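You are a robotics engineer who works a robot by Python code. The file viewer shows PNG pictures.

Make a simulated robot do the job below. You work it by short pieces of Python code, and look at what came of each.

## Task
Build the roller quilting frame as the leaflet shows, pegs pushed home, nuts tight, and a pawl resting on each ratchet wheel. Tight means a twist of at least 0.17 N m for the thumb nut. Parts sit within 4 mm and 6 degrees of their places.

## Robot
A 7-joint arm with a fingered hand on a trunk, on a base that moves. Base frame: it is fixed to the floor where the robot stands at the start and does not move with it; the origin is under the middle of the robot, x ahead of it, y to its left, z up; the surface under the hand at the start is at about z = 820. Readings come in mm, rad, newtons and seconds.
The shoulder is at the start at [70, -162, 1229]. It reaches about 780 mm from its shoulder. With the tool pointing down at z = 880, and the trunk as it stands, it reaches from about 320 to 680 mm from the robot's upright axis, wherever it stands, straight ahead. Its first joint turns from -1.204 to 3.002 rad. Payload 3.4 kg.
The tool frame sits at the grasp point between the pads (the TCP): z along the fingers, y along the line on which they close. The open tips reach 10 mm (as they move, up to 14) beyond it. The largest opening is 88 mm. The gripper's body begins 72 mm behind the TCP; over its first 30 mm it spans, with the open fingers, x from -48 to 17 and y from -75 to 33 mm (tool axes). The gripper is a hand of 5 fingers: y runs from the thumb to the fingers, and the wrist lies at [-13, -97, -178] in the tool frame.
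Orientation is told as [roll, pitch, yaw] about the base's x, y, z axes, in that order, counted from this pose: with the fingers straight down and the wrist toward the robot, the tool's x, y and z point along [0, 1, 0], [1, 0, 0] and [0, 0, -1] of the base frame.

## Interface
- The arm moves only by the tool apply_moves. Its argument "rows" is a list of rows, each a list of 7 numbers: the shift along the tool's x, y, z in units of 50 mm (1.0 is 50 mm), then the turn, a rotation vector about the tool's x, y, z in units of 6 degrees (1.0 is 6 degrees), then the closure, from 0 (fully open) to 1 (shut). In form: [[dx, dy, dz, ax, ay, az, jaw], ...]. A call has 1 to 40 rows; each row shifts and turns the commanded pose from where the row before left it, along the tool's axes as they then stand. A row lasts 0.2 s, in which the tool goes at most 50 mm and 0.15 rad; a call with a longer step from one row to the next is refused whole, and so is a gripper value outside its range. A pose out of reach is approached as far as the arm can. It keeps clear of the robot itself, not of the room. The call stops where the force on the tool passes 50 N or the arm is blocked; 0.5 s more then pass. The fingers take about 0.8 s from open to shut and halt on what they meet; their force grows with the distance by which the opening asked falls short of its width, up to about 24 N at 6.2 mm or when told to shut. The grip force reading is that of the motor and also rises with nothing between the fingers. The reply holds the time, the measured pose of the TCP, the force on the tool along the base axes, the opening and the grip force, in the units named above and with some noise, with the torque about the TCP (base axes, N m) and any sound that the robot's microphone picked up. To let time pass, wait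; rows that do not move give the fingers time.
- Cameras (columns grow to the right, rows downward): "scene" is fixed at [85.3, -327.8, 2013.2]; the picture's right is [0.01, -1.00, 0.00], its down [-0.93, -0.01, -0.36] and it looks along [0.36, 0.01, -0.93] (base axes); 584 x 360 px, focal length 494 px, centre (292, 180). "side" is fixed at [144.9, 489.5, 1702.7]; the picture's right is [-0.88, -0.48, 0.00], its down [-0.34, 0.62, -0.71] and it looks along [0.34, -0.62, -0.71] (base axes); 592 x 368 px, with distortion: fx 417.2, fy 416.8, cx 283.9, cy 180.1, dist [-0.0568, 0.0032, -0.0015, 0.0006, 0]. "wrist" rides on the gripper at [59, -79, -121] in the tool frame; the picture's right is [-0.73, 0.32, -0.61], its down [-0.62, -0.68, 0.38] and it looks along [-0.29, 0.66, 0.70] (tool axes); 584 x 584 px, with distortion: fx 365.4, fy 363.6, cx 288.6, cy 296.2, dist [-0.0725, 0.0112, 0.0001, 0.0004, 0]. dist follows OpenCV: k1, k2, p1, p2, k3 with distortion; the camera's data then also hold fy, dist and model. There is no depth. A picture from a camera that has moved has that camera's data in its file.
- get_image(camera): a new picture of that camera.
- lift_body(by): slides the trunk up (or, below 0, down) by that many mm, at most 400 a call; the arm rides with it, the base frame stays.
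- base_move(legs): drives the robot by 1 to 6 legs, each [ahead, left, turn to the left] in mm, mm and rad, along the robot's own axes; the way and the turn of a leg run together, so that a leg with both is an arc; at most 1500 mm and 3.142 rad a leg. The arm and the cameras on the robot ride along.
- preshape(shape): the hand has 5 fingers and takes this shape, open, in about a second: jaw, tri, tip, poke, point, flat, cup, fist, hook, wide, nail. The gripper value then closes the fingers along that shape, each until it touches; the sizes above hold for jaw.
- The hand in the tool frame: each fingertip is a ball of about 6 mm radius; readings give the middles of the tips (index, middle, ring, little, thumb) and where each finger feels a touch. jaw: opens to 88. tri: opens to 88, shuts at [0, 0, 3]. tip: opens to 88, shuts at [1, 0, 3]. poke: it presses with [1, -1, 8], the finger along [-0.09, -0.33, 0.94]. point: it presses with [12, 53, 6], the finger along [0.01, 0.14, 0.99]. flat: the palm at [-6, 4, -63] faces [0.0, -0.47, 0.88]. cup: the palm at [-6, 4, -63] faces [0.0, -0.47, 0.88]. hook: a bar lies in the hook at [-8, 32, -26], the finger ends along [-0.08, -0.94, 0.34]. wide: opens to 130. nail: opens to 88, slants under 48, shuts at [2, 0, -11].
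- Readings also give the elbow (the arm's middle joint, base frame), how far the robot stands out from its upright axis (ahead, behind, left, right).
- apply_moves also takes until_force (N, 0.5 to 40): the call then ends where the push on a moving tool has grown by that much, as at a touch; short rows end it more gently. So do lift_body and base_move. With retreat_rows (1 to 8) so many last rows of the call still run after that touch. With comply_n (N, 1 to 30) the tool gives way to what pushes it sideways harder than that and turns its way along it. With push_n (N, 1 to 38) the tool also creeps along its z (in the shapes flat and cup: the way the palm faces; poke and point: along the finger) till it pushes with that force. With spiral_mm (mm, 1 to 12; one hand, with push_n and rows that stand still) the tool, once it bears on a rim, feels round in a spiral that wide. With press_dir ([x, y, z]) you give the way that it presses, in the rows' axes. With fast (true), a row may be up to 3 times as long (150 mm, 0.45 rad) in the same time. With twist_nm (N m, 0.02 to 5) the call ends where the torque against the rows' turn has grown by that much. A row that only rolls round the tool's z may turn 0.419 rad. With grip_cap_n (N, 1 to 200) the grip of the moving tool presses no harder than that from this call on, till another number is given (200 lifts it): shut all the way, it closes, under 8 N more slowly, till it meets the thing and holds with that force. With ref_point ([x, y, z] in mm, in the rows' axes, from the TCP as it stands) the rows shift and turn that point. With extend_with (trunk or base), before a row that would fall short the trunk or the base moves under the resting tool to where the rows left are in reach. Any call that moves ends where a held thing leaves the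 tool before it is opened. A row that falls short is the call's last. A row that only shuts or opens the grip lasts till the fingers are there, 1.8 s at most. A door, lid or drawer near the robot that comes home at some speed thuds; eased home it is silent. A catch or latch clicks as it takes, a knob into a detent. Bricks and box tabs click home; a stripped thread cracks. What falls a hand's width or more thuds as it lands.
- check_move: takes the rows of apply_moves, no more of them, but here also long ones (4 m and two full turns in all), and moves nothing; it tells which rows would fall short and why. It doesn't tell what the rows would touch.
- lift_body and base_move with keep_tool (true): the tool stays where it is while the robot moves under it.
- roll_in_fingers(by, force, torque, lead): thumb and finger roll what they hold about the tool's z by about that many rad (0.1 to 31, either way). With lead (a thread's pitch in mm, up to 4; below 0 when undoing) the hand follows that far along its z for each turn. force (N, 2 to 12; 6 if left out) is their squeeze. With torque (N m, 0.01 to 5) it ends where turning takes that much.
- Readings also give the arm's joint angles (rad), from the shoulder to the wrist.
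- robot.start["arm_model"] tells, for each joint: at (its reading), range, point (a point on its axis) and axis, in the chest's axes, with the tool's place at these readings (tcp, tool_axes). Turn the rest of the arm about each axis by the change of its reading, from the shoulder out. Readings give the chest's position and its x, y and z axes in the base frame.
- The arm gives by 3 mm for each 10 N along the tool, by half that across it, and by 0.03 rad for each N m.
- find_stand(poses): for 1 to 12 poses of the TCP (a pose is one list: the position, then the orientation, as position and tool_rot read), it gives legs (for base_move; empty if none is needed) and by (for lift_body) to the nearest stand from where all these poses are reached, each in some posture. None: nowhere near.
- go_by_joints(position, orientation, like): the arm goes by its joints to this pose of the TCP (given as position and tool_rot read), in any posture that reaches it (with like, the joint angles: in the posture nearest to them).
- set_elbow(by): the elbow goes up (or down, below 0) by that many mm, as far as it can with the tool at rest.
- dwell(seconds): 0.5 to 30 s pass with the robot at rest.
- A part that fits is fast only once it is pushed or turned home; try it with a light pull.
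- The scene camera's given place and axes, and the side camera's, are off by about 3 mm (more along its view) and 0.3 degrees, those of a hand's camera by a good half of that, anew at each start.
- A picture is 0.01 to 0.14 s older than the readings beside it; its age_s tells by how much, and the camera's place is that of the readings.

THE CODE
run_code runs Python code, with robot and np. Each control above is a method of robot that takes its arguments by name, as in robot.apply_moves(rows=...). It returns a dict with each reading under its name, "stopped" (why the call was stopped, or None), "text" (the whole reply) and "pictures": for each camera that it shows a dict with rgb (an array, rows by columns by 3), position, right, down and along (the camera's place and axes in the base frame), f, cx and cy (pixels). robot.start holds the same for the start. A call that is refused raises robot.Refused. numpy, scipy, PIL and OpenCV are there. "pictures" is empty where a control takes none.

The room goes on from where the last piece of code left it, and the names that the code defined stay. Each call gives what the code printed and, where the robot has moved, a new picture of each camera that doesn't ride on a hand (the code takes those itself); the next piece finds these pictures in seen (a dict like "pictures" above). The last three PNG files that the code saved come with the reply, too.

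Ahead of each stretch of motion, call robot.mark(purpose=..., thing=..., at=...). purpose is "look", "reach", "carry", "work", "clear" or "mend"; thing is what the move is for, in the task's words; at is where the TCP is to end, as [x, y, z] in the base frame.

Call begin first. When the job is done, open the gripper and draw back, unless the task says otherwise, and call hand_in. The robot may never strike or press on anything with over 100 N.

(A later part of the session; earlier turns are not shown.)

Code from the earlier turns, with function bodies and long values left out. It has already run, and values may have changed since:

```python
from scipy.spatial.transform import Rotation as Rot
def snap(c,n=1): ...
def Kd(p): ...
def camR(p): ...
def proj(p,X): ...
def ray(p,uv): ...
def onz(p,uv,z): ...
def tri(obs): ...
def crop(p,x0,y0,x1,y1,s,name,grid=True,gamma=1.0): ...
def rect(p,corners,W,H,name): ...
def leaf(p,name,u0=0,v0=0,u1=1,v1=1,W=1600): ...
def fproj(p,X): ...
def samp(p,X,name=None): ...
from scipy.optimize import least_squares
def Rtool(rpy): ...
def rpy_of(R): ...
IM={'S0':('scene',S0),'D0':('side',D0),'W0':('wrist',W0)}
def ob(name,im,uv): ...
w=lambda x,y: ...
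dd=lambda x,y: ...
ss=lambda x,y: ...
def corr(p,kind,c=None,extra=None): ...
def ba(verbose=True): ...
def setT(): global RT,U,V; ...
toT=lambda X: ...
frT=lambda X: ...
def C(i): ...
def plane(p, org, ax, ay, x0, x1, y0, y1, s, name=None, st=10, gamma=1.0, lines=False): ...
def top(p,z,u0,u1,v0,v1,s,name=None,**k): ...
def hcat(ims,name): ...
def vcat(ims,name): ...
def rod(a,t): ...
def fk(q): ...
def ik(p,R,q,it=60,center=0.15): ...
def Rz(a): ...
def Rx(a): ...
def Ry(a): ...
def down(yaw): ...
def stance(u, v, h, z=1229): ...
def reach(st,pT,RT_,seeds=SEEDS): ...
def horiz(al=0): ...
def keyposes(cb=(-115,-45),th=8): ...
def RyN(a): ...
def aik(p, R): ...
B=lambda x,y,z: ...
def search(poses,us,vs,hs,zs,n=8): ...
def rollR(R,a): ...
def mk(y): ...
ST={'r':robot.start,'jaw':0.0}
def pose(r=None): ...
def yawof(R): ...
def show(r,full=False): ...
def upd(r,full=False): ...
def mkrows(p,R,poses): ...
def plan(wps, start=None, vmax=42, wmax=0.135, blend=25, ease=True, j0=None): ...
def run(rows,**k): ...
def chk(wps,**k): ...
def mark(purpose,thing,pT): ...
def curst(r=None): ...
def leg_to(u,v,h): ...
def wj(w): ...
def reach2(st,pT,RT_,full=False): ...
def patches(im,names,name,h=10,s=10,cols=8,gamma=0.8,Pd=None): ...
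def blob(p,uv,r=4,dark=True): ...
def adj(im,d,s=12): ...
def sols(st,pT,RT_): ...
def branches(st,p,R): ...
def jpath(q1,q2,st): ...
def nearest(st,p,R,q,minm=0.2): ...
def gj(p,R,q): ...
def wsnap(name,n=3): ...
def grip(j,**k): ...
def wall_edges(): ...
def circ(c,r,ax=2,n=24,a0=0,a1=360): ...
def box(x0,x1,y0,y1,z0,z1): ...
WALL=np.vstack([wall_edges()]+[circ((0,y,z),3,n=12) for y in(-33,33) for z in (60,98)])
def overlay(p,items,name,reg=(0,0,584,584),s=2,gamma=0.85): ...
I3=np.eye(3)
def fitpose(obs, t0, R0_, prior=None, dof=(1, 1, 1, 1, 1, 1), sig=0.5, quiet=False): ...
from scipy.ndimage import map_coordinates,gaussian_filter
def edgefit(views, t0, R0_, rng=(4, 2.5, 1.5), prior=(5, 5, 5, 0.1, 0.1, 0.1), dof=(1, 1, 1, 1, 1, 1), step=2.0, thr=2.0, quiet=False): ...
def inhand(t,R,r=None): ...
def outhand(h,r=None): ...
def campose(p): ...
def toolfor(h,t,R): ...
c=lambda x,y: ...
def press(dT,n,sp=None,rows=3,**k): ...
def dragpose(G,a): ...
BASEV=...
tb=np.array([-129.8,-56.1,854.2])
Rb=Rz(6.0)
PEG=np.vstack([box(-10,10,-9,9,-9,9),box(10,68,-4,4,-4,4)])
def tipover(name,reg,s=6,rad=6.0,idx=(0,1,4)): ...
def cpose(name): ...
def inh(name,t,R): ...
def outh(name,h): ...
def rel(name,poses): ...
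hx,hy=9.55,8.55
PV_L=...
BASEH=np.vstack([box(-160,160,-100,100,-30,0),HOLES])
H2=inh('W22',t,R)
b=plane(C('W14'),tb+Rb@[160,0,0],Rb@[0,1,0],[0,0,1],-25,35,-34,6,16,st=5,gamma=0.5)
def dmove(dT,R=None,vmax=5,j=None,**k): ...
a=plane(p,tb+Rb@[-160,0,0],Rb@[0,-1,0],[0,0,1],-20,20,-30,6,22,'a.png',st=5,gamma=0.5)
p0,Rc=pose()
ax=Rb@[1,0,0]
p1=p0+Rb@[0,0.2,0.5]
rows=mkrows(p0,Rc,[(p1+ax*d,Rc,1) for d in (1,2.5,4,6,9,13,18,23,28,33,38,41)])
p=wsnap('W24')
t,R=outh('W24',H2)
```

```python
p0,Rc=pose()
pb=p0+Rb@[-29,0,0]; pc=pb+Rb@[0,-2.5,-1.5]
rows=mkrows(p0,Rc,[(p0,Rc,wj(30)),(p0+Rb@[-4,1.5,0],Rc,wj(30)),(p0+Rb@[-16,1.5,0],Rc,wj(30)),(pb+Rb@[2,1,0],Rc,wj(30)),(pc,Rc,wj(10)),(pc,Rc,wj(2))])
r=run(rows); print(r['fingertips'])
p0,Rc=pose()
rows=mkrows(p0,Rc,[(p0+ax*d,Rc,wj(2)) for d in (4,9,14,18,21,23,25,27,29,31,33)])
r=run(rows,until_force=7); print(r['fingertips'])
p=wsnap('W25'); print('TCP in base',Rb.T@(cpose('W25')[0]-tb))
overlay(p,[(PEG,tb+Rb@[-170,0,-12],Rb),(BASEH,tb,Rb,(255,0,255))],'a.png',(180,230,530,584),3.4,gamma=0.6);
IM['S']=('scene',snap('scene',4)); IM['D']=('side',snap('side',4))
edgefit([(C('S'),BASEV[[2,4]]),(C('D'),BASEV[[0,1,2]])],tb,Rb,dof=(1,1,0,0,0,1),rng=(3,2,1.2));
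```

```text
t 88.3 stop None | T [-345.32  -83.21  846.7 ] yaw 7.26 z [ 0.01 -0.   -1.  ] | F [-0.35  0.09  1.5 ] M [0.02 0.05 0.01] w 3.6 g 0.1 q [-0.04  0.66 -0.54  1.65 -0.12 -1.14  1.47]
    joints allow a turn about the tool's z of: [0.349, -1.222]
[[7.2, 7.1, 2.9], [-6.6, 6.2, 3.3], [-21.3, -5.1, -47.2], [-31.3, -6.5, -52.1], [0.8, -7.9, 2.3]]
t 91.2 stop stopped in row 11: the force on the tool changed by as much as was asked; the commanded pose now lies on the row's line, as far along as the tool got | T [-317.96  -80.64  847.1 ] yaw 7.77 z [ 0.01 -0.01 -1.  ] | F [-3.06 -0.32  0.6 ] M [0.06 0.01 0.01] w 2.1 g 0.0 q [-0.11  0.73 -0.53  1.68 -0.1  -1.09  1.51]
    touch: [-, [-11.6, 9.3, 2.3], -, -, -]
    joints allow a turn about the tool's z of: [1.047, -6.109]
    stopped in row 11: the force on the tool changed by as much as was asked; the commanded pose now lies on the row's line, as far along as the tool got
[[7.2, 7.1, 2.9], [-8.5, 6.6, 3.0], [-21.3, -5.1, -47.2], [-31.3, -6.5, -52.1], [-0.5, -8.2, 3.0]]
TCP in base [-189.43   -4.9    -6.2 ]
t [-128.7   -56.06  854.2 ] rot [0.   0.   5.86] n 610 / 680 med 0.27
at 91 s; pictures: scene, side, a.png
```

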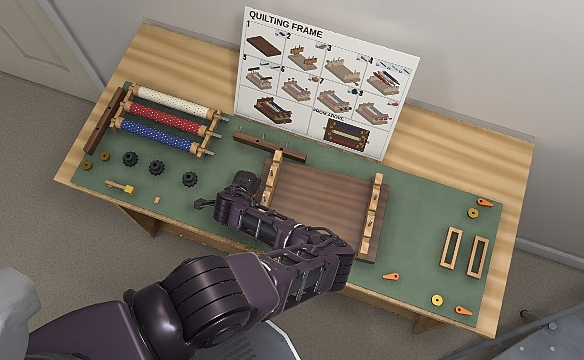

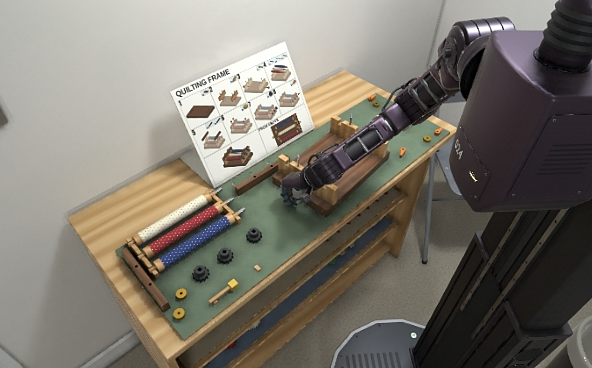

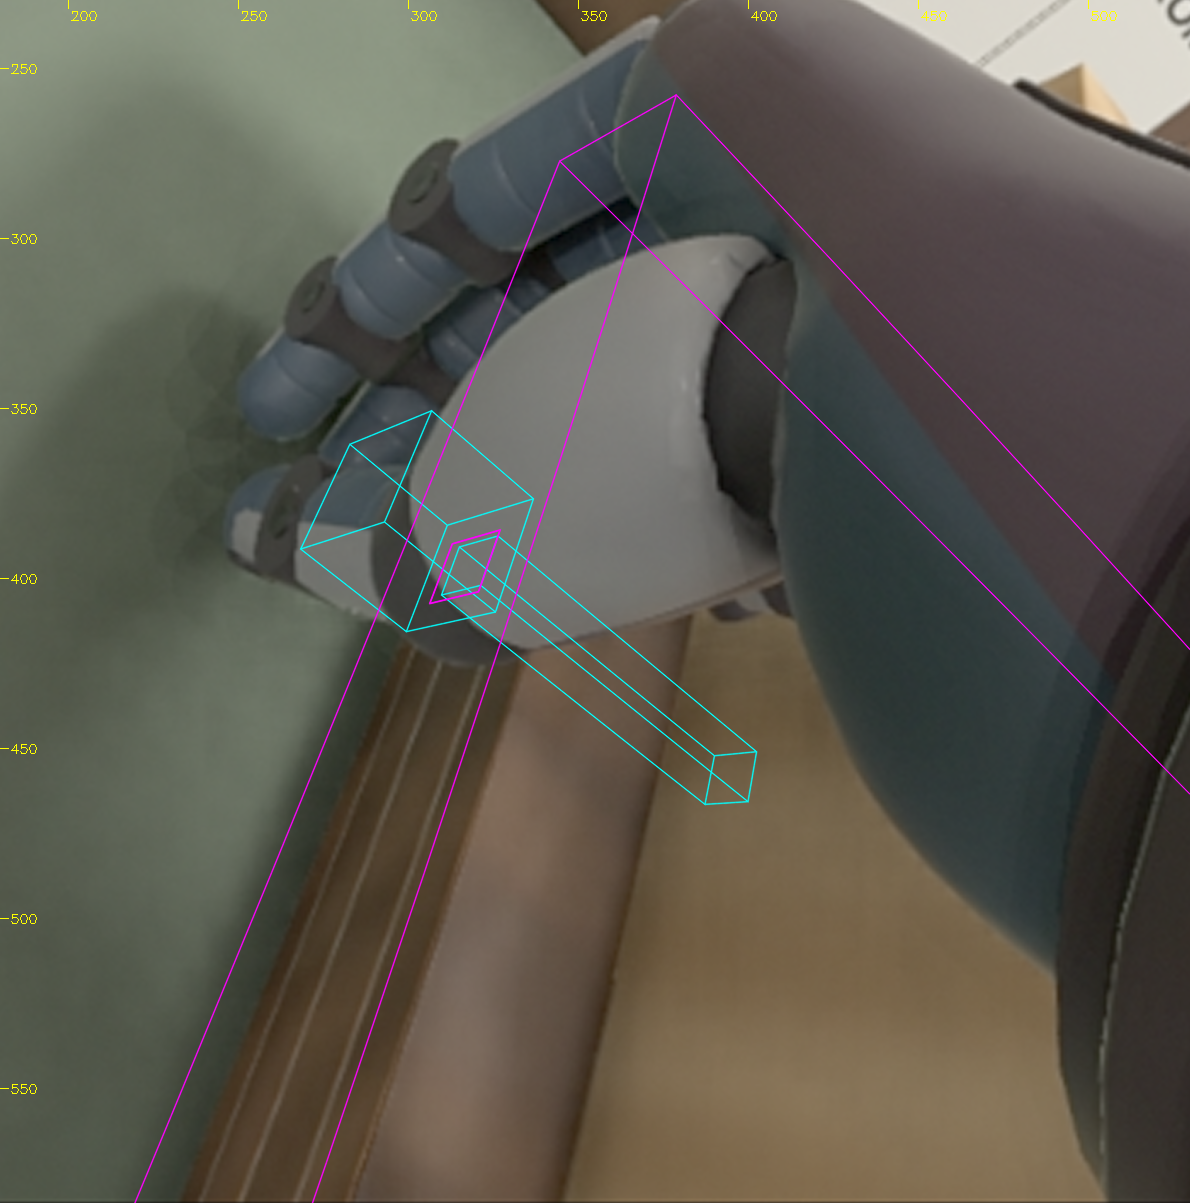

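```python
p0,Rc=pose()
tp1=np.array([-594.0,-170.5,835.0])
wps=[(p0+Rb@[-25,0,8],None,wj(10)),([-420,-110,885],None,wj(36)),([tp1[0]+0.5,tp1[1],885],down(0),None),([tp1[0]+0.5,tp1[1],841],None,None)]
rows,poses=plan(wps,vmax=32); print(len(rows),robot.check_move(rows=rows)['text'])
a=top(C('W19'),844,-675,-575,-195,-145,10,'a.png',st=5)
```

```text
13 every row is in reach
fingertips at the last pose, as now bent (base frame): [[507.0, 94.0, 836.0], [502.0, 80.0, 836.0], [485.0, 72.0, 886.0], [481.0, 63.0, 891.0], [490.0, 92.0, 836.0]]
at 91 s; pictures: scene, side, a.png
```

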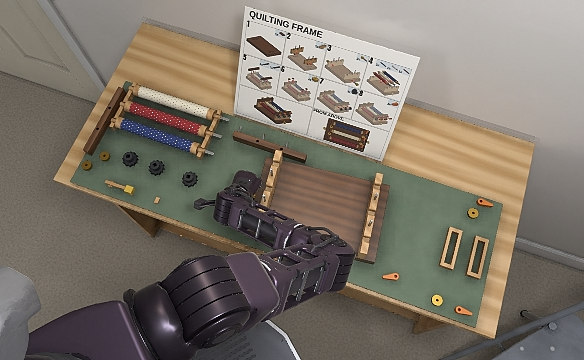

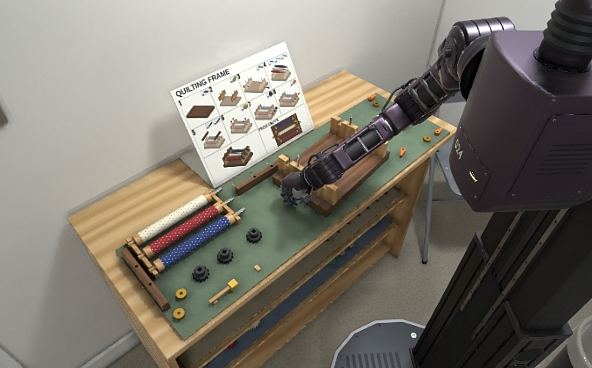

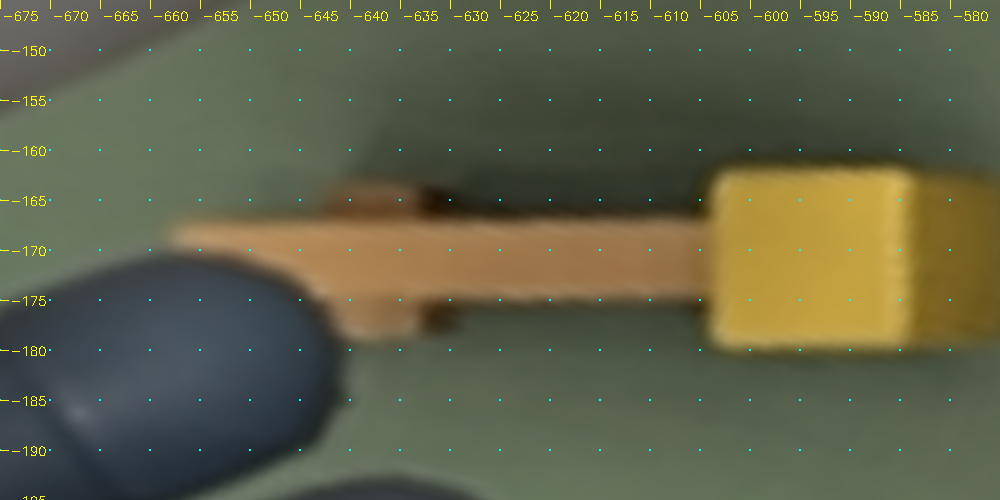

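```python
mark('reach','peg',[-594,-171,841])
tp1=np.array([-594.0,-170.8,835.0])
wps=[(p0+Rb@[-25,0,8],None,wj(10)),([-420,-110,885],None,wj(36)),([tp1[0]+0.3,tp1[1]-1,890],down(0),None),([tp1[0]+0.3,tp1[1]-1,858],None,None)]
r=run(plan(wps,vmax=34)[0])
p=wsnap('W26'); print(cpose('W26')[0])
PV_R=np.array([((-hx,hy,hy),(hx,hy,hy)),((-hx,-hy,hy),(-hx,hy,hy)),((15,4,4),(66,4,4)),((68,-3,4),(68,3,4)),((15,-4,4),(66,-4,4))],float)
overlay(p,[(PEG,tp1,Rz(180))],'a.png',(80,230,360,480),4.5)
IM['S']=('scene',snap('scene',6)); IM['D']=('side',snap('side',6))
tb,Rb=edgefit([(C('S'),BASEV[[2,4]]),(C('D'),BASEV[[2,4]])],tb,Rb,dof=(1,1,0,0,0,1),rng=(3,2,1.2))
overlay(C('S'),[(PEG,tb+Rb@[-170,0,-12],Rb),(BASEH,tb,Rb,(255,0,255))],'b.png',(220,130,400,280),7);
```

```text
t 94.0 stop None | T [-592.64 -171.84  856.3 ] yaw 0.15 z [ 0.    0.01 -1.  ] | F [-0.01  0.63 -0.5 ] M [-0.01  0.01 -0.03] w 34.0 g 0.0 q [ 0.46 -0.04 -0.65  0.96 -0.42 -1.33  1.58]
    joints allow a turn about the tool's z of: [0.524, -1.745]
[-592.19 -170.99  855.95]
t [-128.86  -56.72  854.2 ] rot [0.   0.   5.85] n 421 / 520 med 0.24
at 94 s; pictures: scene, side, a.png, b.png
```

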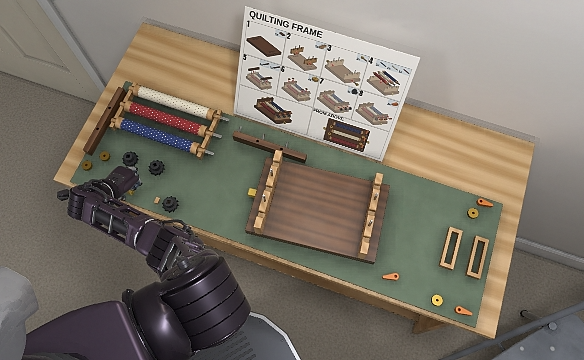

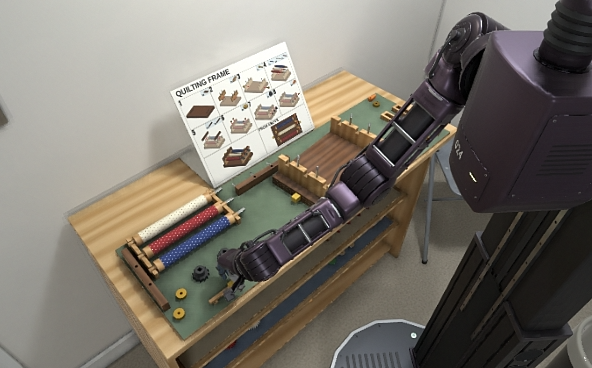

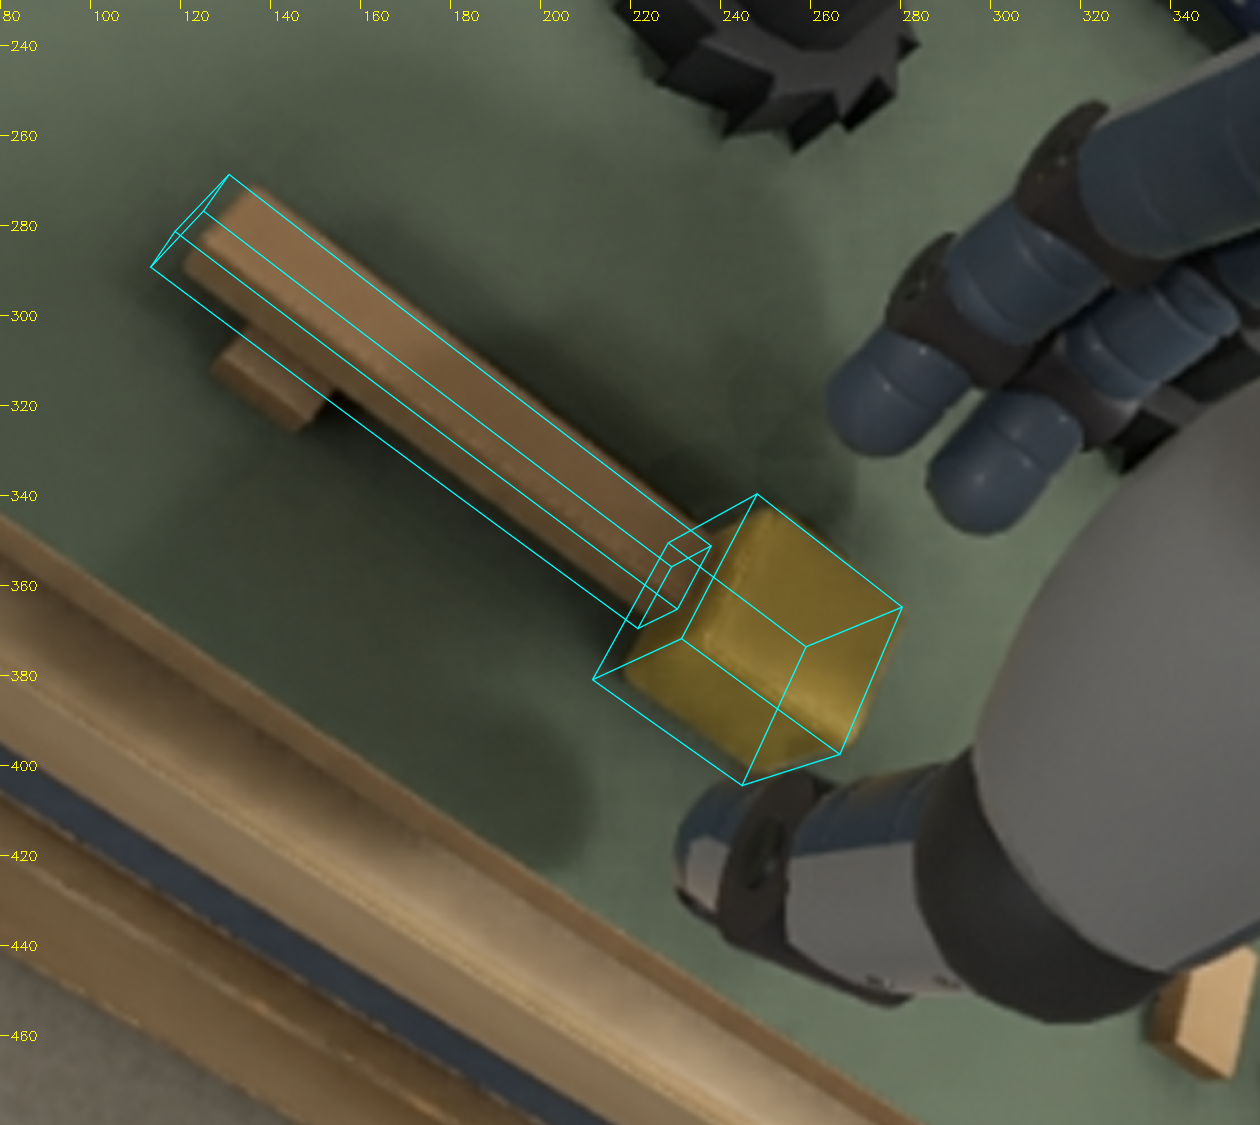

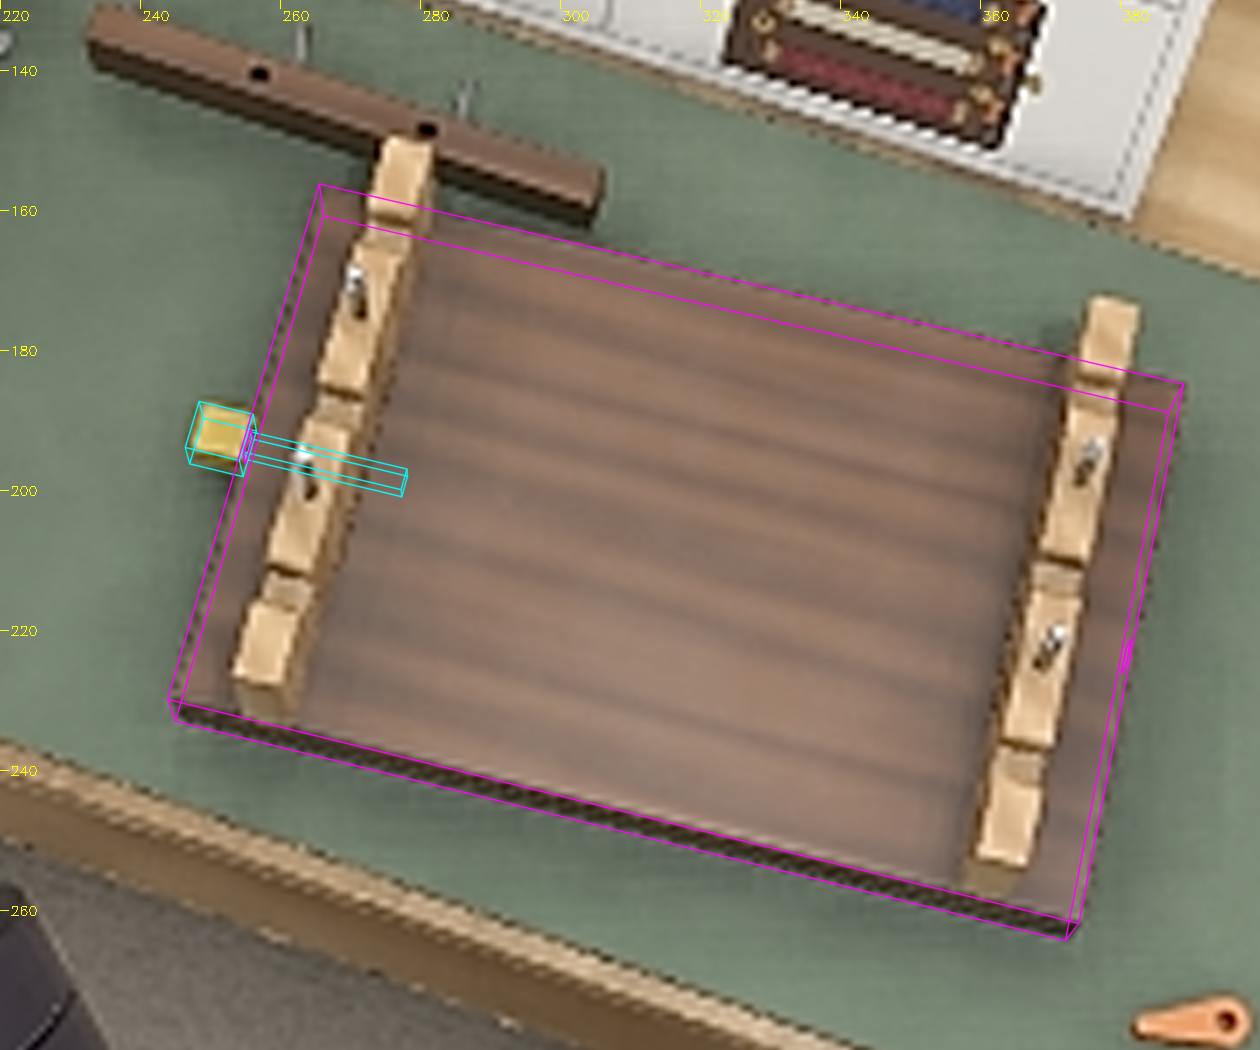

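```python
a=top(C('S1'),845,-780,330,-220,130,1.5,st=50); b=top(C('S'),845,-780,330,-220,130,1.5,st=50); c_=top(C('D'),845,-780,330,-220,130,1.5,st=50); vcat([a,b,c_],'a.png')
crop(C('W26'),0,0,584,584,2,'b.png',gamma=0.7)
print(ST['r']['text'])
print(np.array([q[0] for q in plan(wps,vmax=34,start=(p0,Rc))[1]]))
```

```text
time: 94.0
position: [495.1, 90.4, 856.3]
tool_rot: [-0.003, -0.005, -0.33]
wrist_force: [0.6, -0.2, -0.5]
wrist_torque: [0.01, 0.01, -0.03]
width: 34.0
grip_force: 0.0
shape: tri
fingertips: [[6.7, 24.3, 3.7], [-7.4, 23.7, 3.4], [-21.3, -5.1, -47.2], [-31.3, -6.5, -52.1], [-0.2, -24.2, 2.9]]
joint angles: [0.463, -0.045, -0.648, 0.963, -0.422, -1.332, 1.58]
elbow: [278.3, -106.0, 1112.2]
joints allow a turn about the tool's z of: [0.524, -1.745]
trunk travel left (down, up): [-864.0, 76.0]
robot x, y, heading: [16.2, -111.7, 0.538]
stands out: [557.0, 261.0, 261.0, 261.0]
chest position: [16.4, -113.3, 1378.1]
chest axes: [[0.8585, 0.5128, -0.0007], [-0.5128, 0.8585, 0.0008], [0.001, -0.0003, 1.0]]
[[-332.79  -82.35  851.91]
 [-361.29  -89.76  862.28]
 [-389.18  -99.32  873.06]
 [-417.33 -109.12  882.12]
 [-446.42 -119.4   885.76]
 [-475.99 -129.92  886.61]
 [-505.56 -140.44  887.46]
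 [-535.13 -150.96  888.31]
 [-564.7  -161.48  889.17]
 [-587.41 -169.56  882.54]
 [-593.7  -171.8   867.42]
 [-593.7  -171.8   858.  ]]
at 94 s; pictures: a.png, b.png
```

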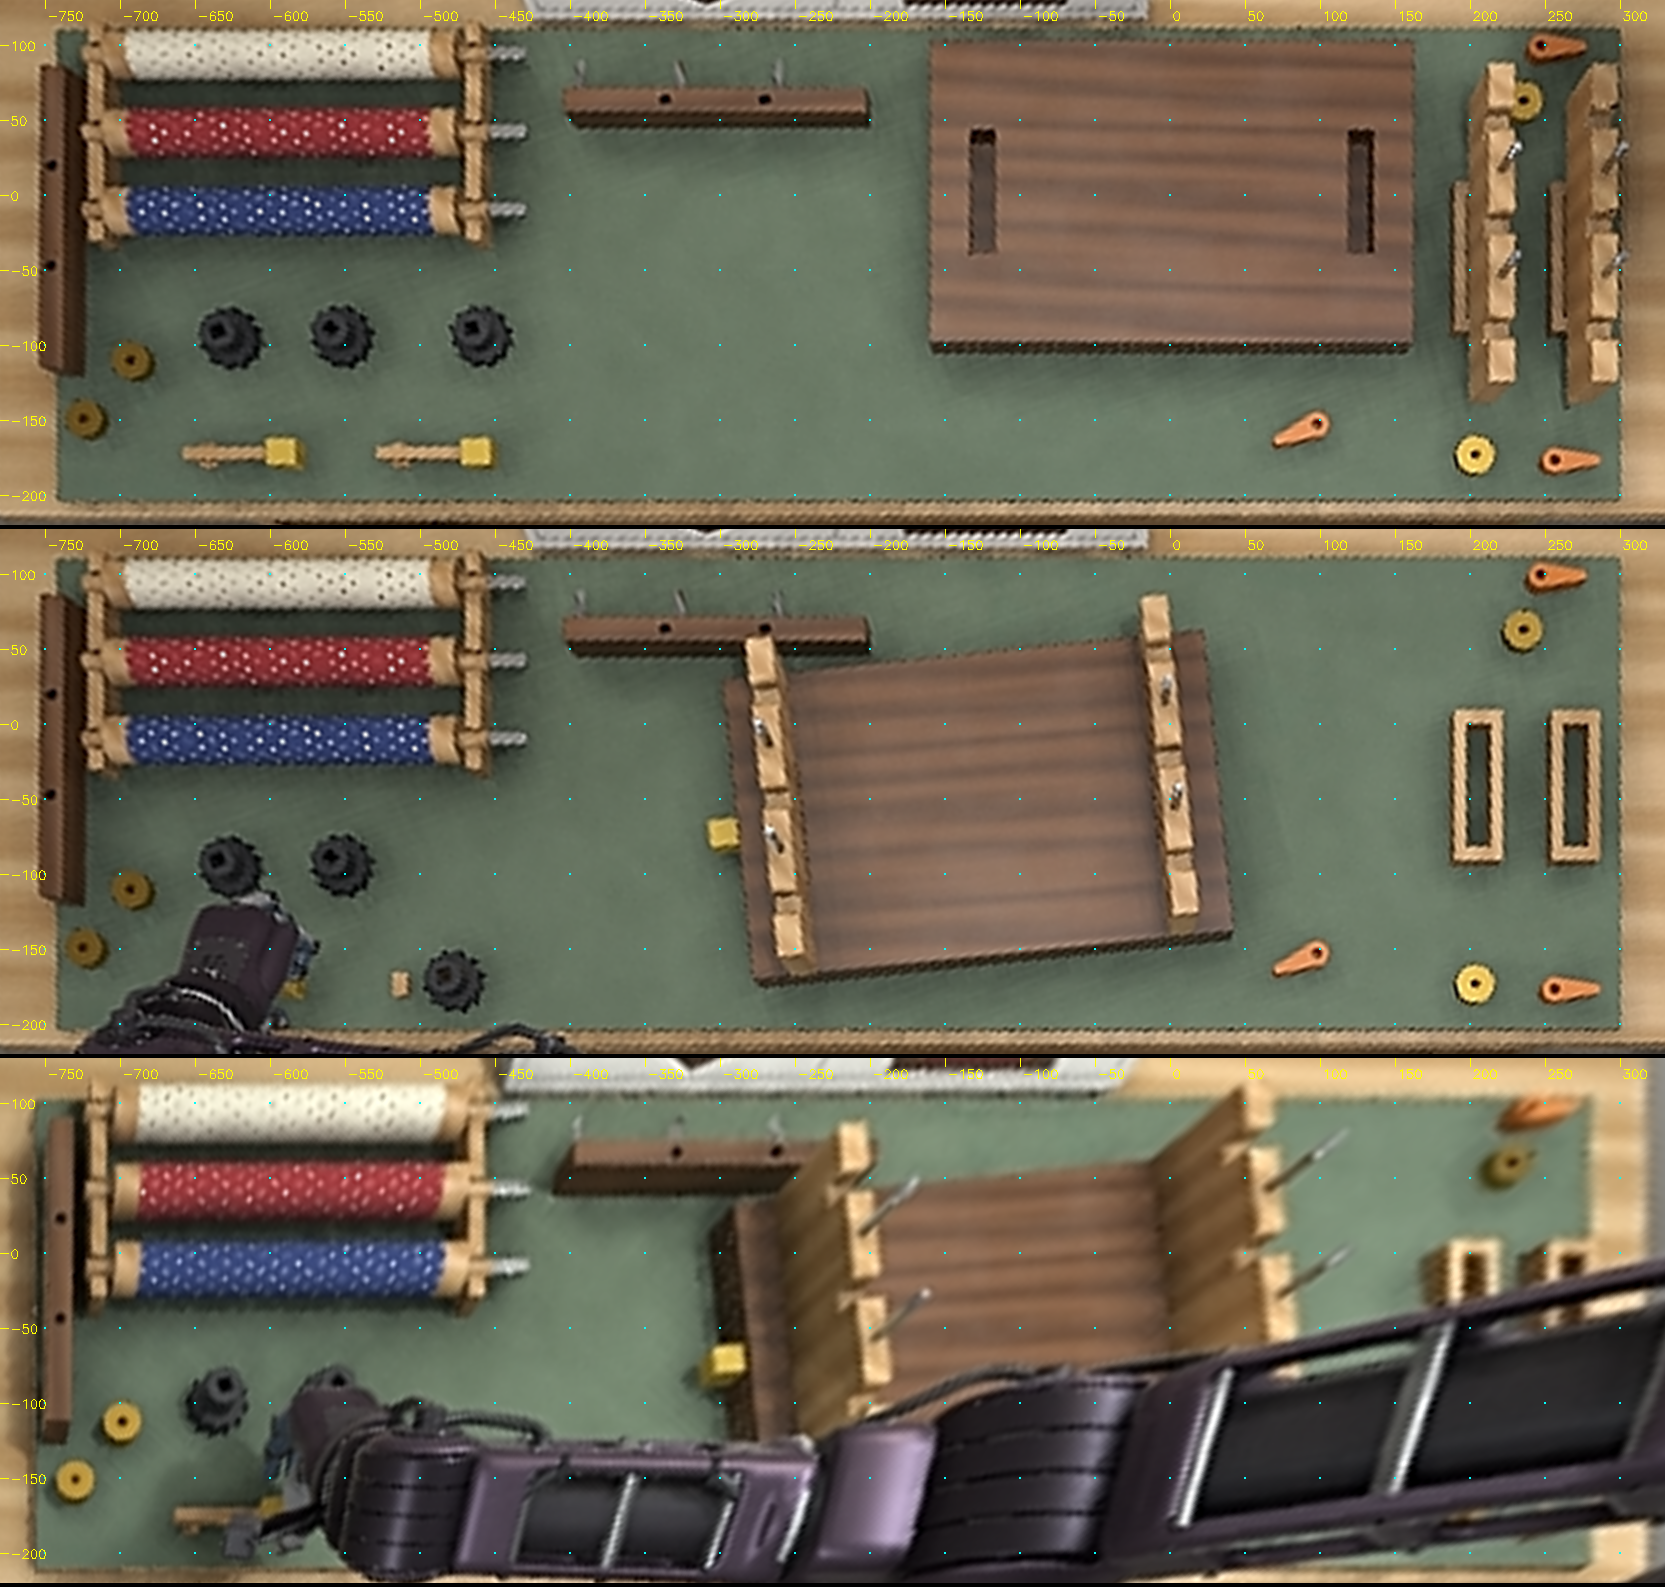

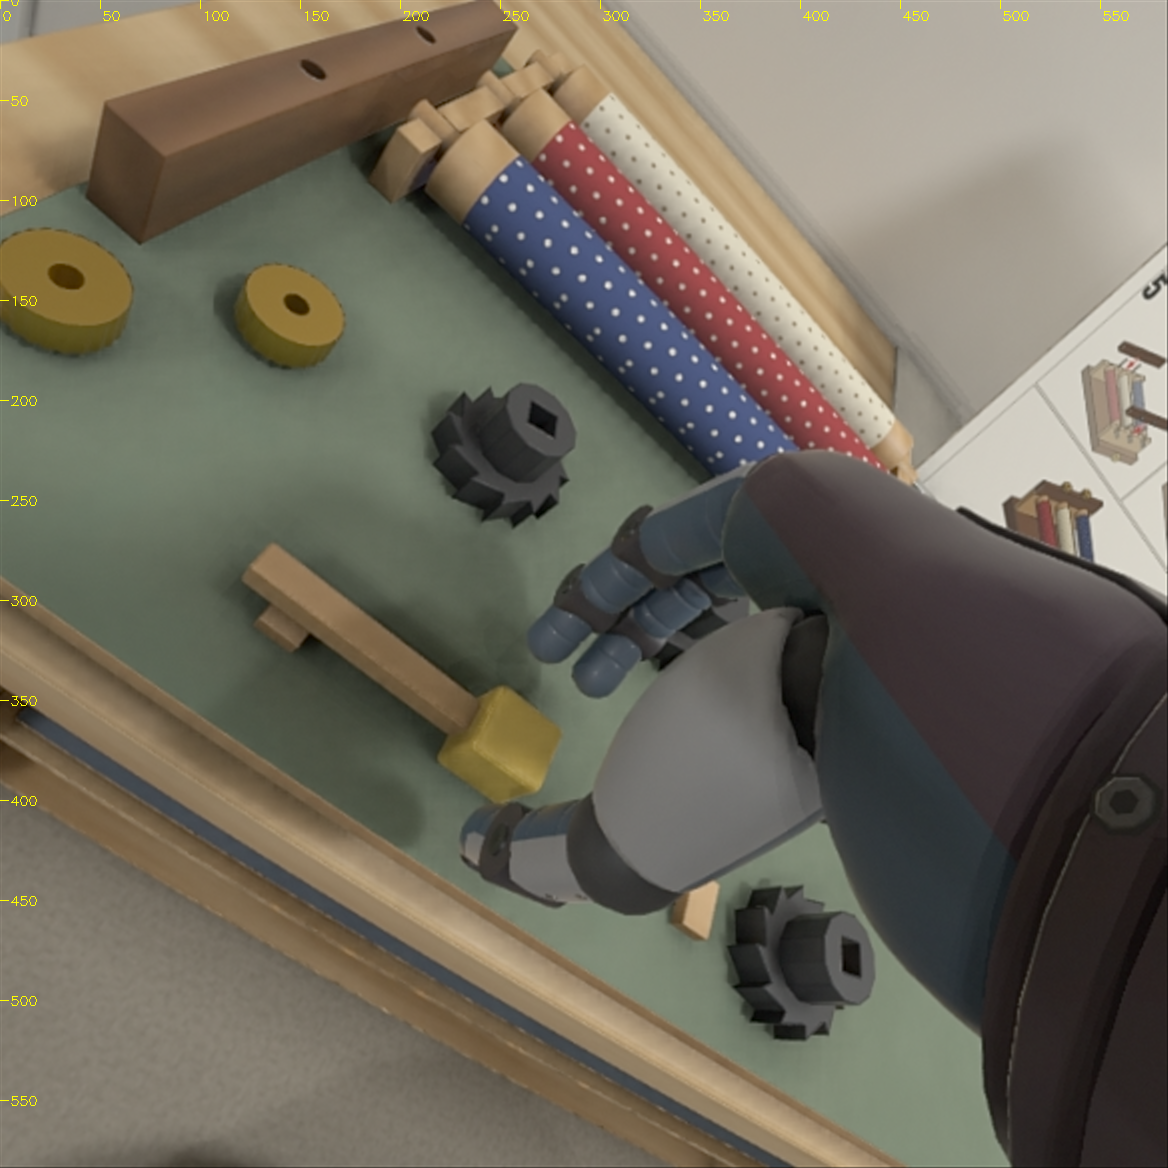

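```python
p=C('W26'); TIP=66.5
PEG=np.vstack([box(-10,10,-9,9,-9,9),box(10,TIP,-4,4,-4,4)])
# peg pointing along tool +x: model +y is toward the thumb
PV_R=np.array([((-8,-hy,hy),(8,-hy,hy)),((-hx,-7,hy),(-hx,7,hy)),((-5,hy,-hy),(8,hy,-hy)),((hx,hy,-7),(hx,hy,0)),((14,-4,4),(64,-4,4)),((TIP,-3,4),(TIP,3,4)),((14,4,-4),(40,4,-4)),((14,4,4),(64,4,4))],float)
t,R=edgefit([(p,PV_R)],tp1+[0.5,0,1],Rz(180),dof=(1,1,1,0,0,1),rng=(4,2,1.5),step=1,prior=(1.5,1.5,1,1,1,.02))
pc,Rc=cpose('W26'); tgt=np.array([t[0]+0.2,t[1]-1.0,840.6])
r=run(rel('W26',[(pc*0.5+tgt*0.5,down(0),wj(34)),(pc*0.1+tgt*0.9,down(0),wj(32)),(tgt,down(0),wj(28))])+[[0,0,0,0,0,0,1]]*3,grip_cap_n=14); print(r['fingertips'])
H=(np.array([0.2,1.5,5.2]),np.diag([1,-1,-1.]))
holeR=tb+Rb@[160,0,-12]
pT,RT_=toolfor(H,holeR+Rb@[TIP+10,0,1.5],Rb@Rz(180)); print(pT)
p0,Rc=pose()
for wps in ([(p0+[0,0,60],None,None),([-470,-60,975],down(10),None),([-300,-10,985],down(10),None),([-50,-10,985],down(6),None),(pT+[15,0,130],RT_,None),(pT+[5,0,20],None,None),(pT,None,None)],):
    rows,poses=plan(wps,vmax=42); print(len(rows),robot.check_move(rows=rows)['text'])
```

```text
t [-593.34 -170.42  835.98] rot [  -0.     -0.   -179.93] n 159 / 182 med 0.12
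t 96.5 stop None | T [-593.65 -171.34  841.  ] yaw 0.15 z [ 0.  0. -1.] | F [-0.1  0.6  0.2] M [0.01 0.   0.01] w 12.7 g 13.7 q [ 0.51 -0.04 -0.75  0.85 -0.35 -1.28  1.67]
    mean force: [0.04, 0.04, 0.11]
    touch: [[7.1, 7.9, 4.3], [-8.2, 9.4, 2.7], -, -, [0.1, -8.7, 2.4]]
    joints allow a turn about the tool's z of: [0.349, -1.571]
[[8.6, 13.0, 3.6], [-8.9, 13.1, 2.8], [-21.0, -6.1, -51.1], [-30.8, -6.0, -56.1], [-1.1, -13.2, 1.6]]
[106.76 -34.09 848.9 ]
25 every row is in reach
fingertips at the last pose, as now bent (base frame): [[407.0, -610.0, 842.0], [405.0, -626.0, 843.0], [383.0, -634.0, 897.0], [381.0, -644.0, 902.0], [381.0, -613.0, 844.0]]
at 96 s; pictures: scene, side
```

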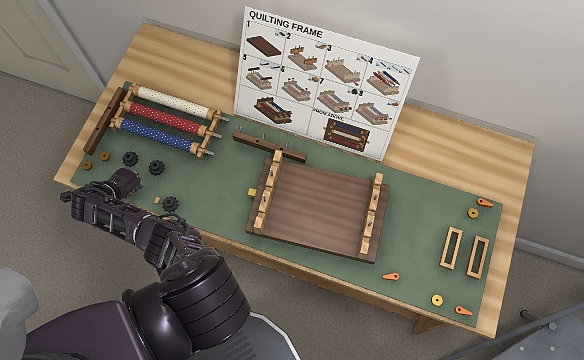

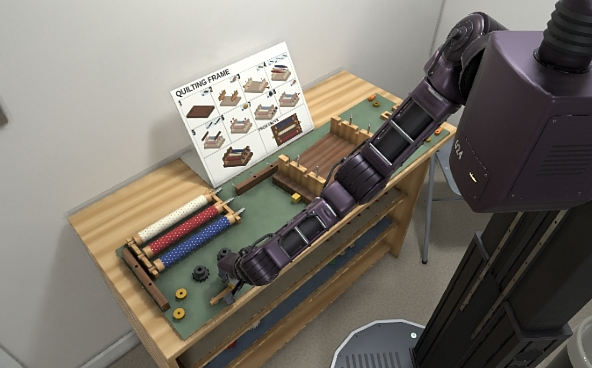

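```python
mark('carry','peg',pT)
r=run(rows); print(r['fingertips'])
p=wsnap('W27'); t,R=outh('W27',H)
BASEH=np.vstack([box(-160,160,-100,100,-28,0)]+[box(x,x+0.01,-4.4,4.4,-16.4,-7.6) for x in(-160,160)])
overlay(p,[(PEG,t,R),(BASEH,tb,Rb,(255,0,255))],'a.png',(40,160,360,440),4,gamma=0.6);
```

```text
t 102.7 stop None | T [105.94 -37.02 845.3 ] yaw 5.65 z [-0. -0. -1.] | F [-0.25 -0.51  0.8 ] M [-0.03 -0.02  0.01] w 12.8 g 14.0 q [-0.51  0.51  1.05  0.87  1.31 -0.67 -0.91]
    touch: [[8.0, 8.2, 2.9], [-8.5, 8.9, 3.0], -, -, [-0.8, -9.6, 2.6]]
    joints allow a turn about the tool's z of: [2.269, -0.349]
[[7.7, 11.6, 2.8], [-8.3, 11.7, 2.5], [-20.8, -4.1, -54.5], [-30.2, -5.1, -58.7], [0.6, -12.8, 2.2]]
at 103 s; pictures: scene, side, a.png
```

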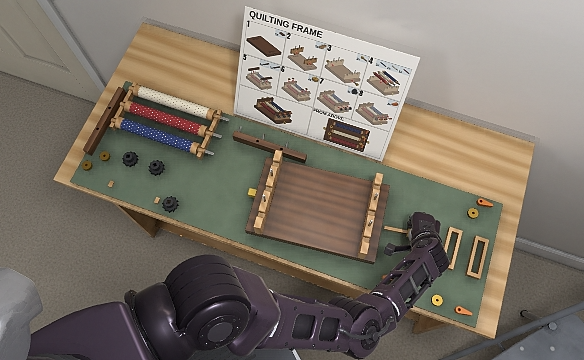

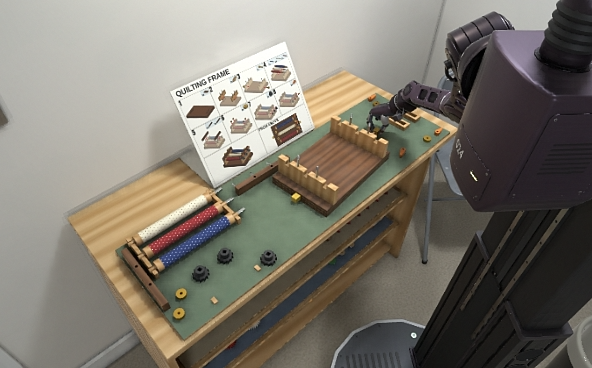

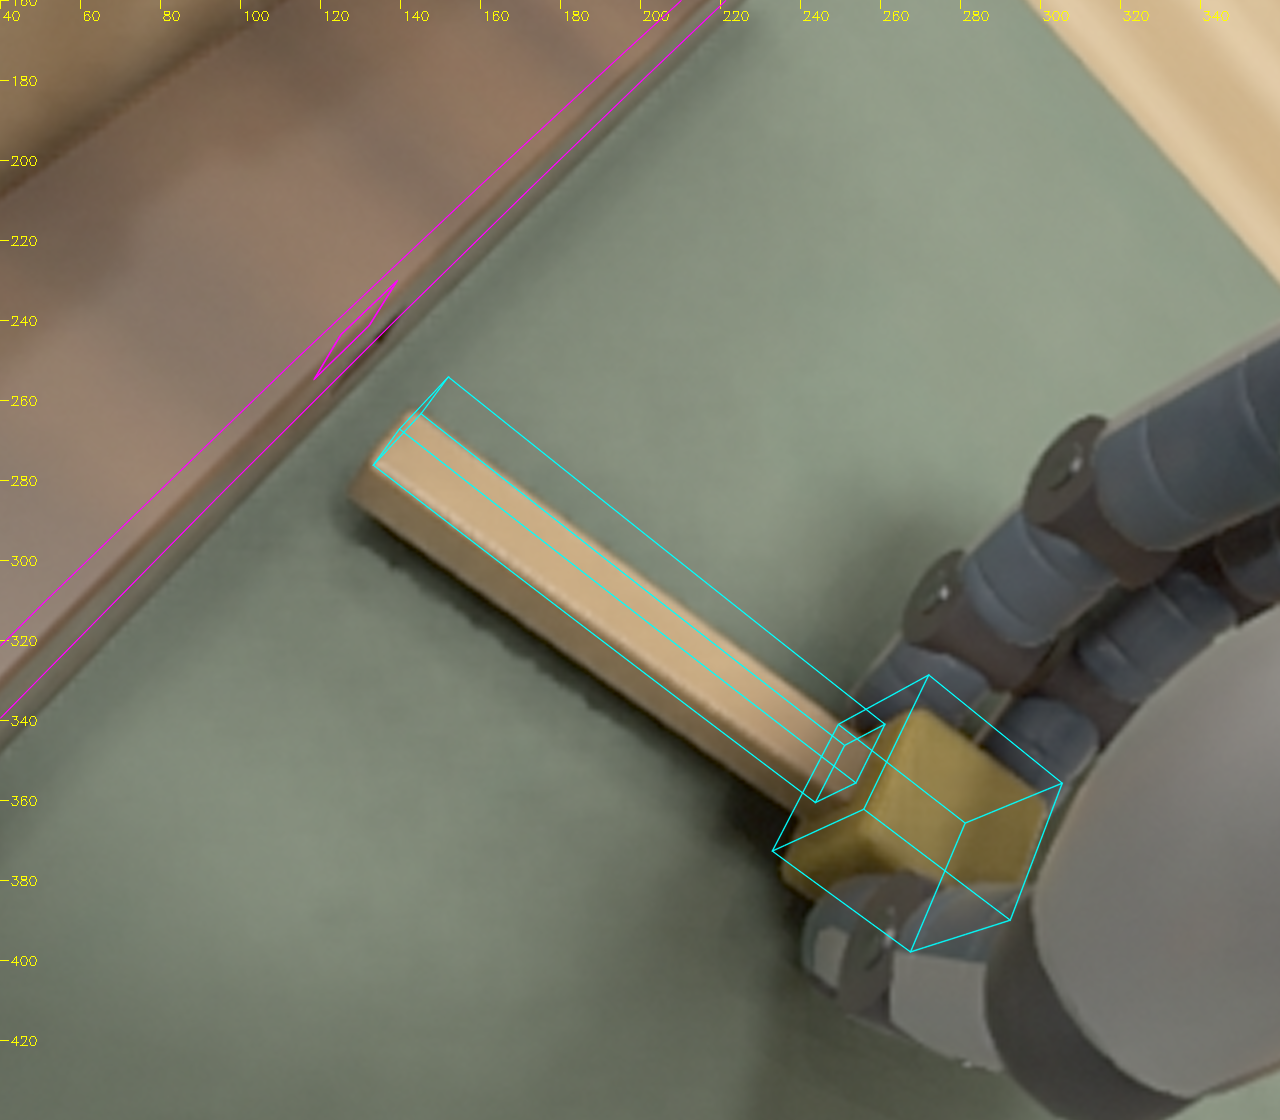

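```python
t,R=edgefit([(p,PV_R[[0,1,3,4,5,7]]),(p,np.array([((14,4,-4),(64,4,-4))],float))],t+[0,-2,0],R@Rz(1.5),rng=(8,4,2,1.5),step=1,prior=(1.5,1.5,0.5,.02,.008,.06)); H=inh('W27',t,R); print(H)
def shift(E,d): return E+np.array(d,float)
overlay(p,[(PEG,t,R),(BASEH,tb,Rb,(255,0,255)),(shift(WALL,[125,0,0]),tb,Rb,(255,255,0))],'a.png',gamma=0.7);
```

```text
t [105.64 -37.52 838.92] rot [   8.61    2.   -175.29] n 179 / 193 med 0.09
(array([0.83, 0.2 , 7.09]), array([[ 0.99,  0.02,  0.1 ],
       [ 0.02, -1.  , -0.02],
       [ 0.1 ,  0.02, -0.99]]))
at 103 s; pictures: a.png
```

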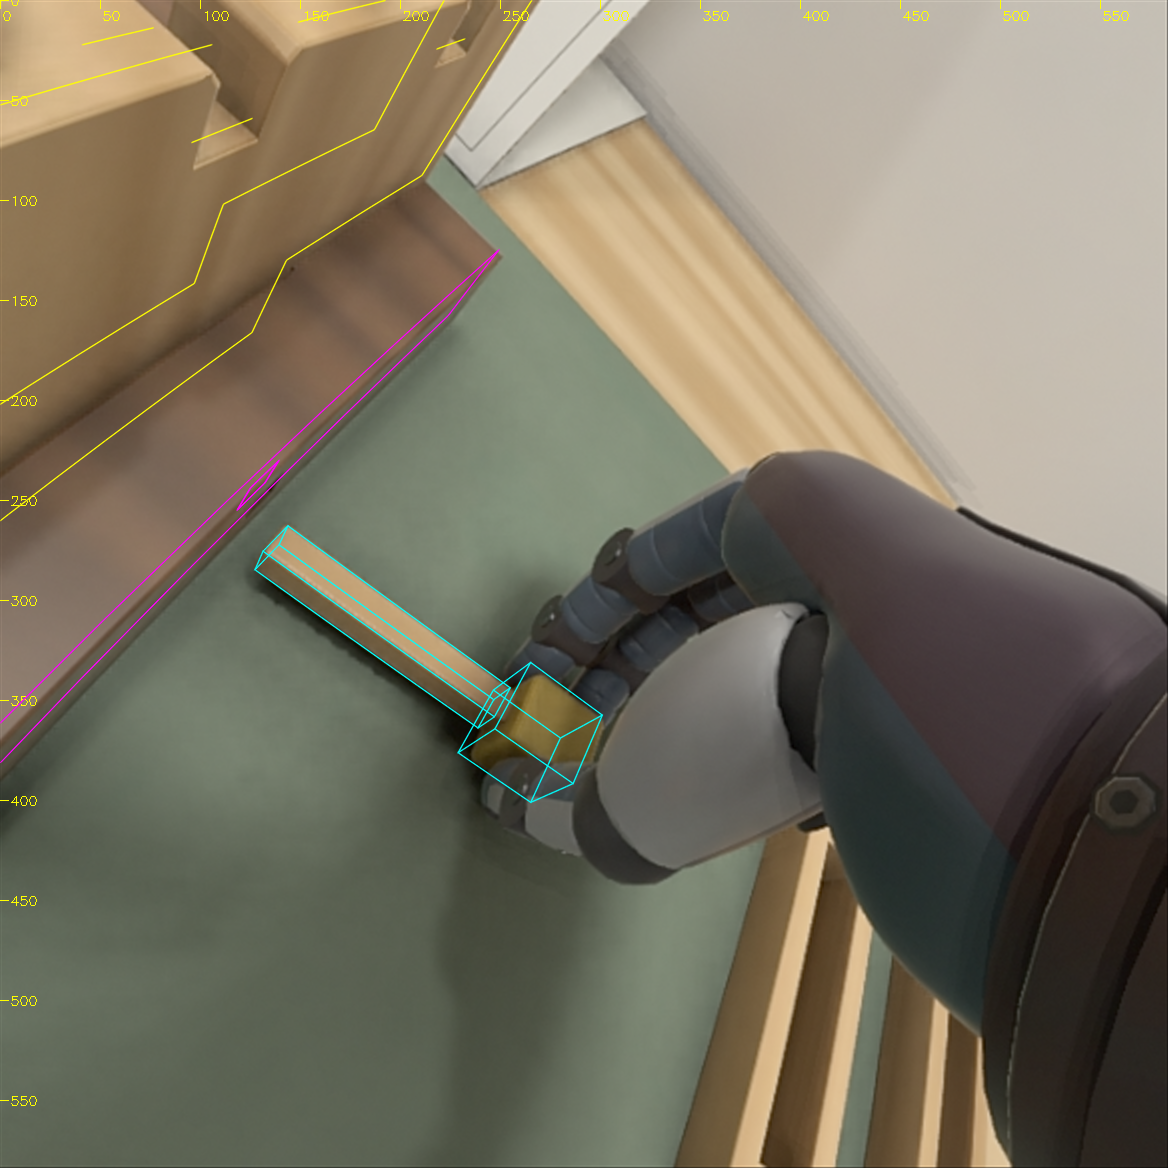

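```python
import inspect
def rob(e,c=1.0): return np.sign(e)*c*np.sqrt(np.log1p((e/c)**2))
def edgefit(views,t0,R0_,rng=(4,2.5,1.5),prior=(5,5,5,.1,.1,.1),dof=(1,1,1,1,1,1),step=2.0,thr=2.0,quiet=False,neff=25,init=None,body=False):
    dof=np.array(dof,bool); SM=[]
    for p,E in views:
        Xs=[];Ds=[]
        for a,b in E:
            L=np.linalg.norm(b-a); n=max(1,int(L/step))
            for s in (np.arange(n)+0.5)/n: Xs.append(a+s*(b-a)); Ds.append((b-a)/L)
        SM.append((p,np.array(Xs),np.array(Ds),np.sqrt(gaussian_filter(p['rgbf'],(0.6,0.6,0))+4)*16))
    Fr=R0_ if body else I3
    def un(x):
        y=np.zeros(6); y[dof]=x; return np.array(t0,float)+Fr@y[:3],Rot.from_rotvec(Fr@y[3:]).as_matrix()@R0_,y
    x=np.zeros(dof.sum()) if init is None else np.r_[Fr.T@(init[0]-t0),Fr.T@Rot.from_matrix(init[1]@R0_.T).as_rotvec()][dof]
    for rg in rng:
        t,R,y=un(x); M=[]
        for p,Xs,Ds,img in SM:
            q=np.c_[fproj(p,frT(Xs@R.T+t))]; q2=np.c_[fproj(p,frT((Xs+0.2*Ds)@R.T+t))]; d=q2-q; d/=np.linalg.norm(d,axis=1,keepdims=True)+1e-9; nn=np.c_[-d[:,1],d[:,0]]
            ks=np.arange(-rg-0.5,rg+0.51,0.125); pr=0
            for o in (-1,0,1):
                G=q[:,None]+ks[None,:,None]*nn[:,None]+o*d[:,None]
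                pr=pr+np.stack([map_coordinates(img[...,c],[G[...,1],G[...,0]],order=1,mode='nearest') for c in range(3)],-1)/3
            g=np.linalg.norm(pr[:,8:]-pr[:,:-8],axis=2); kk=ks[4:-4]; i=g.argmax(1); gm=g.max(1)
            ok=(gm>thr)&(i>0)&(i<len(kk)-1)&(q>3).all(1)&(q[:,0]<img.shape[1]-4)&(q[:,1]<img.shape[0]-4)
            wv=np.clip(g-0.8*gm[:,None],0,None)*(np.abs(kk[None]-kk[i][:,None])<1.2); off=(wv*kk).sum(1)/(wv.sum(1)+1e-9)
            M.append((p,Xs[ok],(q+off[:,None]*nn)[ok],nn[ok]))
        N=sum(len(m[1]) for m in M); wgt=min(1,np.sqrt(neff/max(N,1)))
        def raw(x):
            t,R,y=un(x); return np.concatenate([((np.c_[fproj(p,frT(X@R.T+t))]-tg)*n).sum(1) for p,X,tg,n in M]),y
        def res(x):
            e,y=raw(x); return np.r_[rob(e,max(0.5,rg/3))/0.4*wgt,y/np.array(prior)]
        s=least_squares(res,x,x_scale=np.array([1,1,1,.01,.01,.01])[dof]); x=s.x
    t,R,y=un(x); e=raw(x)[0]
    if not quiet:
        sd=np.zeros(6); sd[dof]=np.sqrt(np.diag(np.linalg.inv(s.jac.T@s.jac))); sd[3:]=np.degrees(sd[3:])
        print('t',t,'rpy',Rot.from_matrix(R).as_euler('xyz',degrees=True),'n',len(e),'/',sum(len(s_[1]) for s_ in SM),'med %.2f'%np.median(np.abs(e)),'sd',sd)
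    return t,R
FV=np.array([((160,-30,0),(160,-8,0)),((160,8,0),(160,98,0)),((136,100,0),(158,100,0)),((133,-25,0),(133,98,0)),((133,100,3),(133,100,45)),((133,-35,60),(133,-9,60)),((133,-5,46),(133,5,46)),((160,-45,-27.5),(160,90,-27.5))],float)
tb3,Rb3=edgefit([(p,FV)],tb+[2,0,0],Rb,rng=(6,4,2,1.5),prior=(3,3,1.5,.003,.003,.01))
H0=(np.array([0.2,-0.6,5.5]),np.diag([1,-1,-1.])); t0_,R0_=outh('W27',H0)
t,R=edgefit([(p,PV_R[[0,1,4,5,7]]),(p,np.array([((14,4,-4),(64,4,-4))],float))],t0_,R0_,rng=(8,4,2,1.5),step=1,prior=(1.5,.7,0.8,.03,.01,.06),body=True); H=inh('W27',t,R); print(H)
print('tip in base',Rb3.T@(t+R@[TIP,0,0]-tb3))
overlay(p,[(PEG,t,R),(BASEH,tb3,Rb3,(255,0,255)),(shift(WALL,[125,0,0]),tb3,Rb3,(255,255,0))],'a.png',(0,0,330,420),3.4,gamma=0.7)
plane(p,tb3+Rb3@[160,0,0],Rb3@[0,1,0],[0,0,1],-20,20,-30,6,16,'b.png',st=5,gamma=0.5);
```

```text
t [-127.03  -55.25  852.33] rpy [0.06 0.01 5.93] n 185 / 234 med 0.24 sd [0.18 0.79 0.64 0.16 0.14 0.08]
t [109.05 -37.6  839.83] rpy [  -1.55    0.42 -172.54] n 179 / 186 med 0.24 sd [0.38 0.38 0.56 0.69 0.56 0.35]
(array([-2.55, -0.23,  6.17]), array([[ 1.  , -0.03,  0.01],
       [-0.03, -1.  , -0.03],
       [ 0.01,  0.03, -1.  ]]))
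tip in base [170.16  -8.64 -12.93]
at 103 s; pictures: a.png, b.png
```

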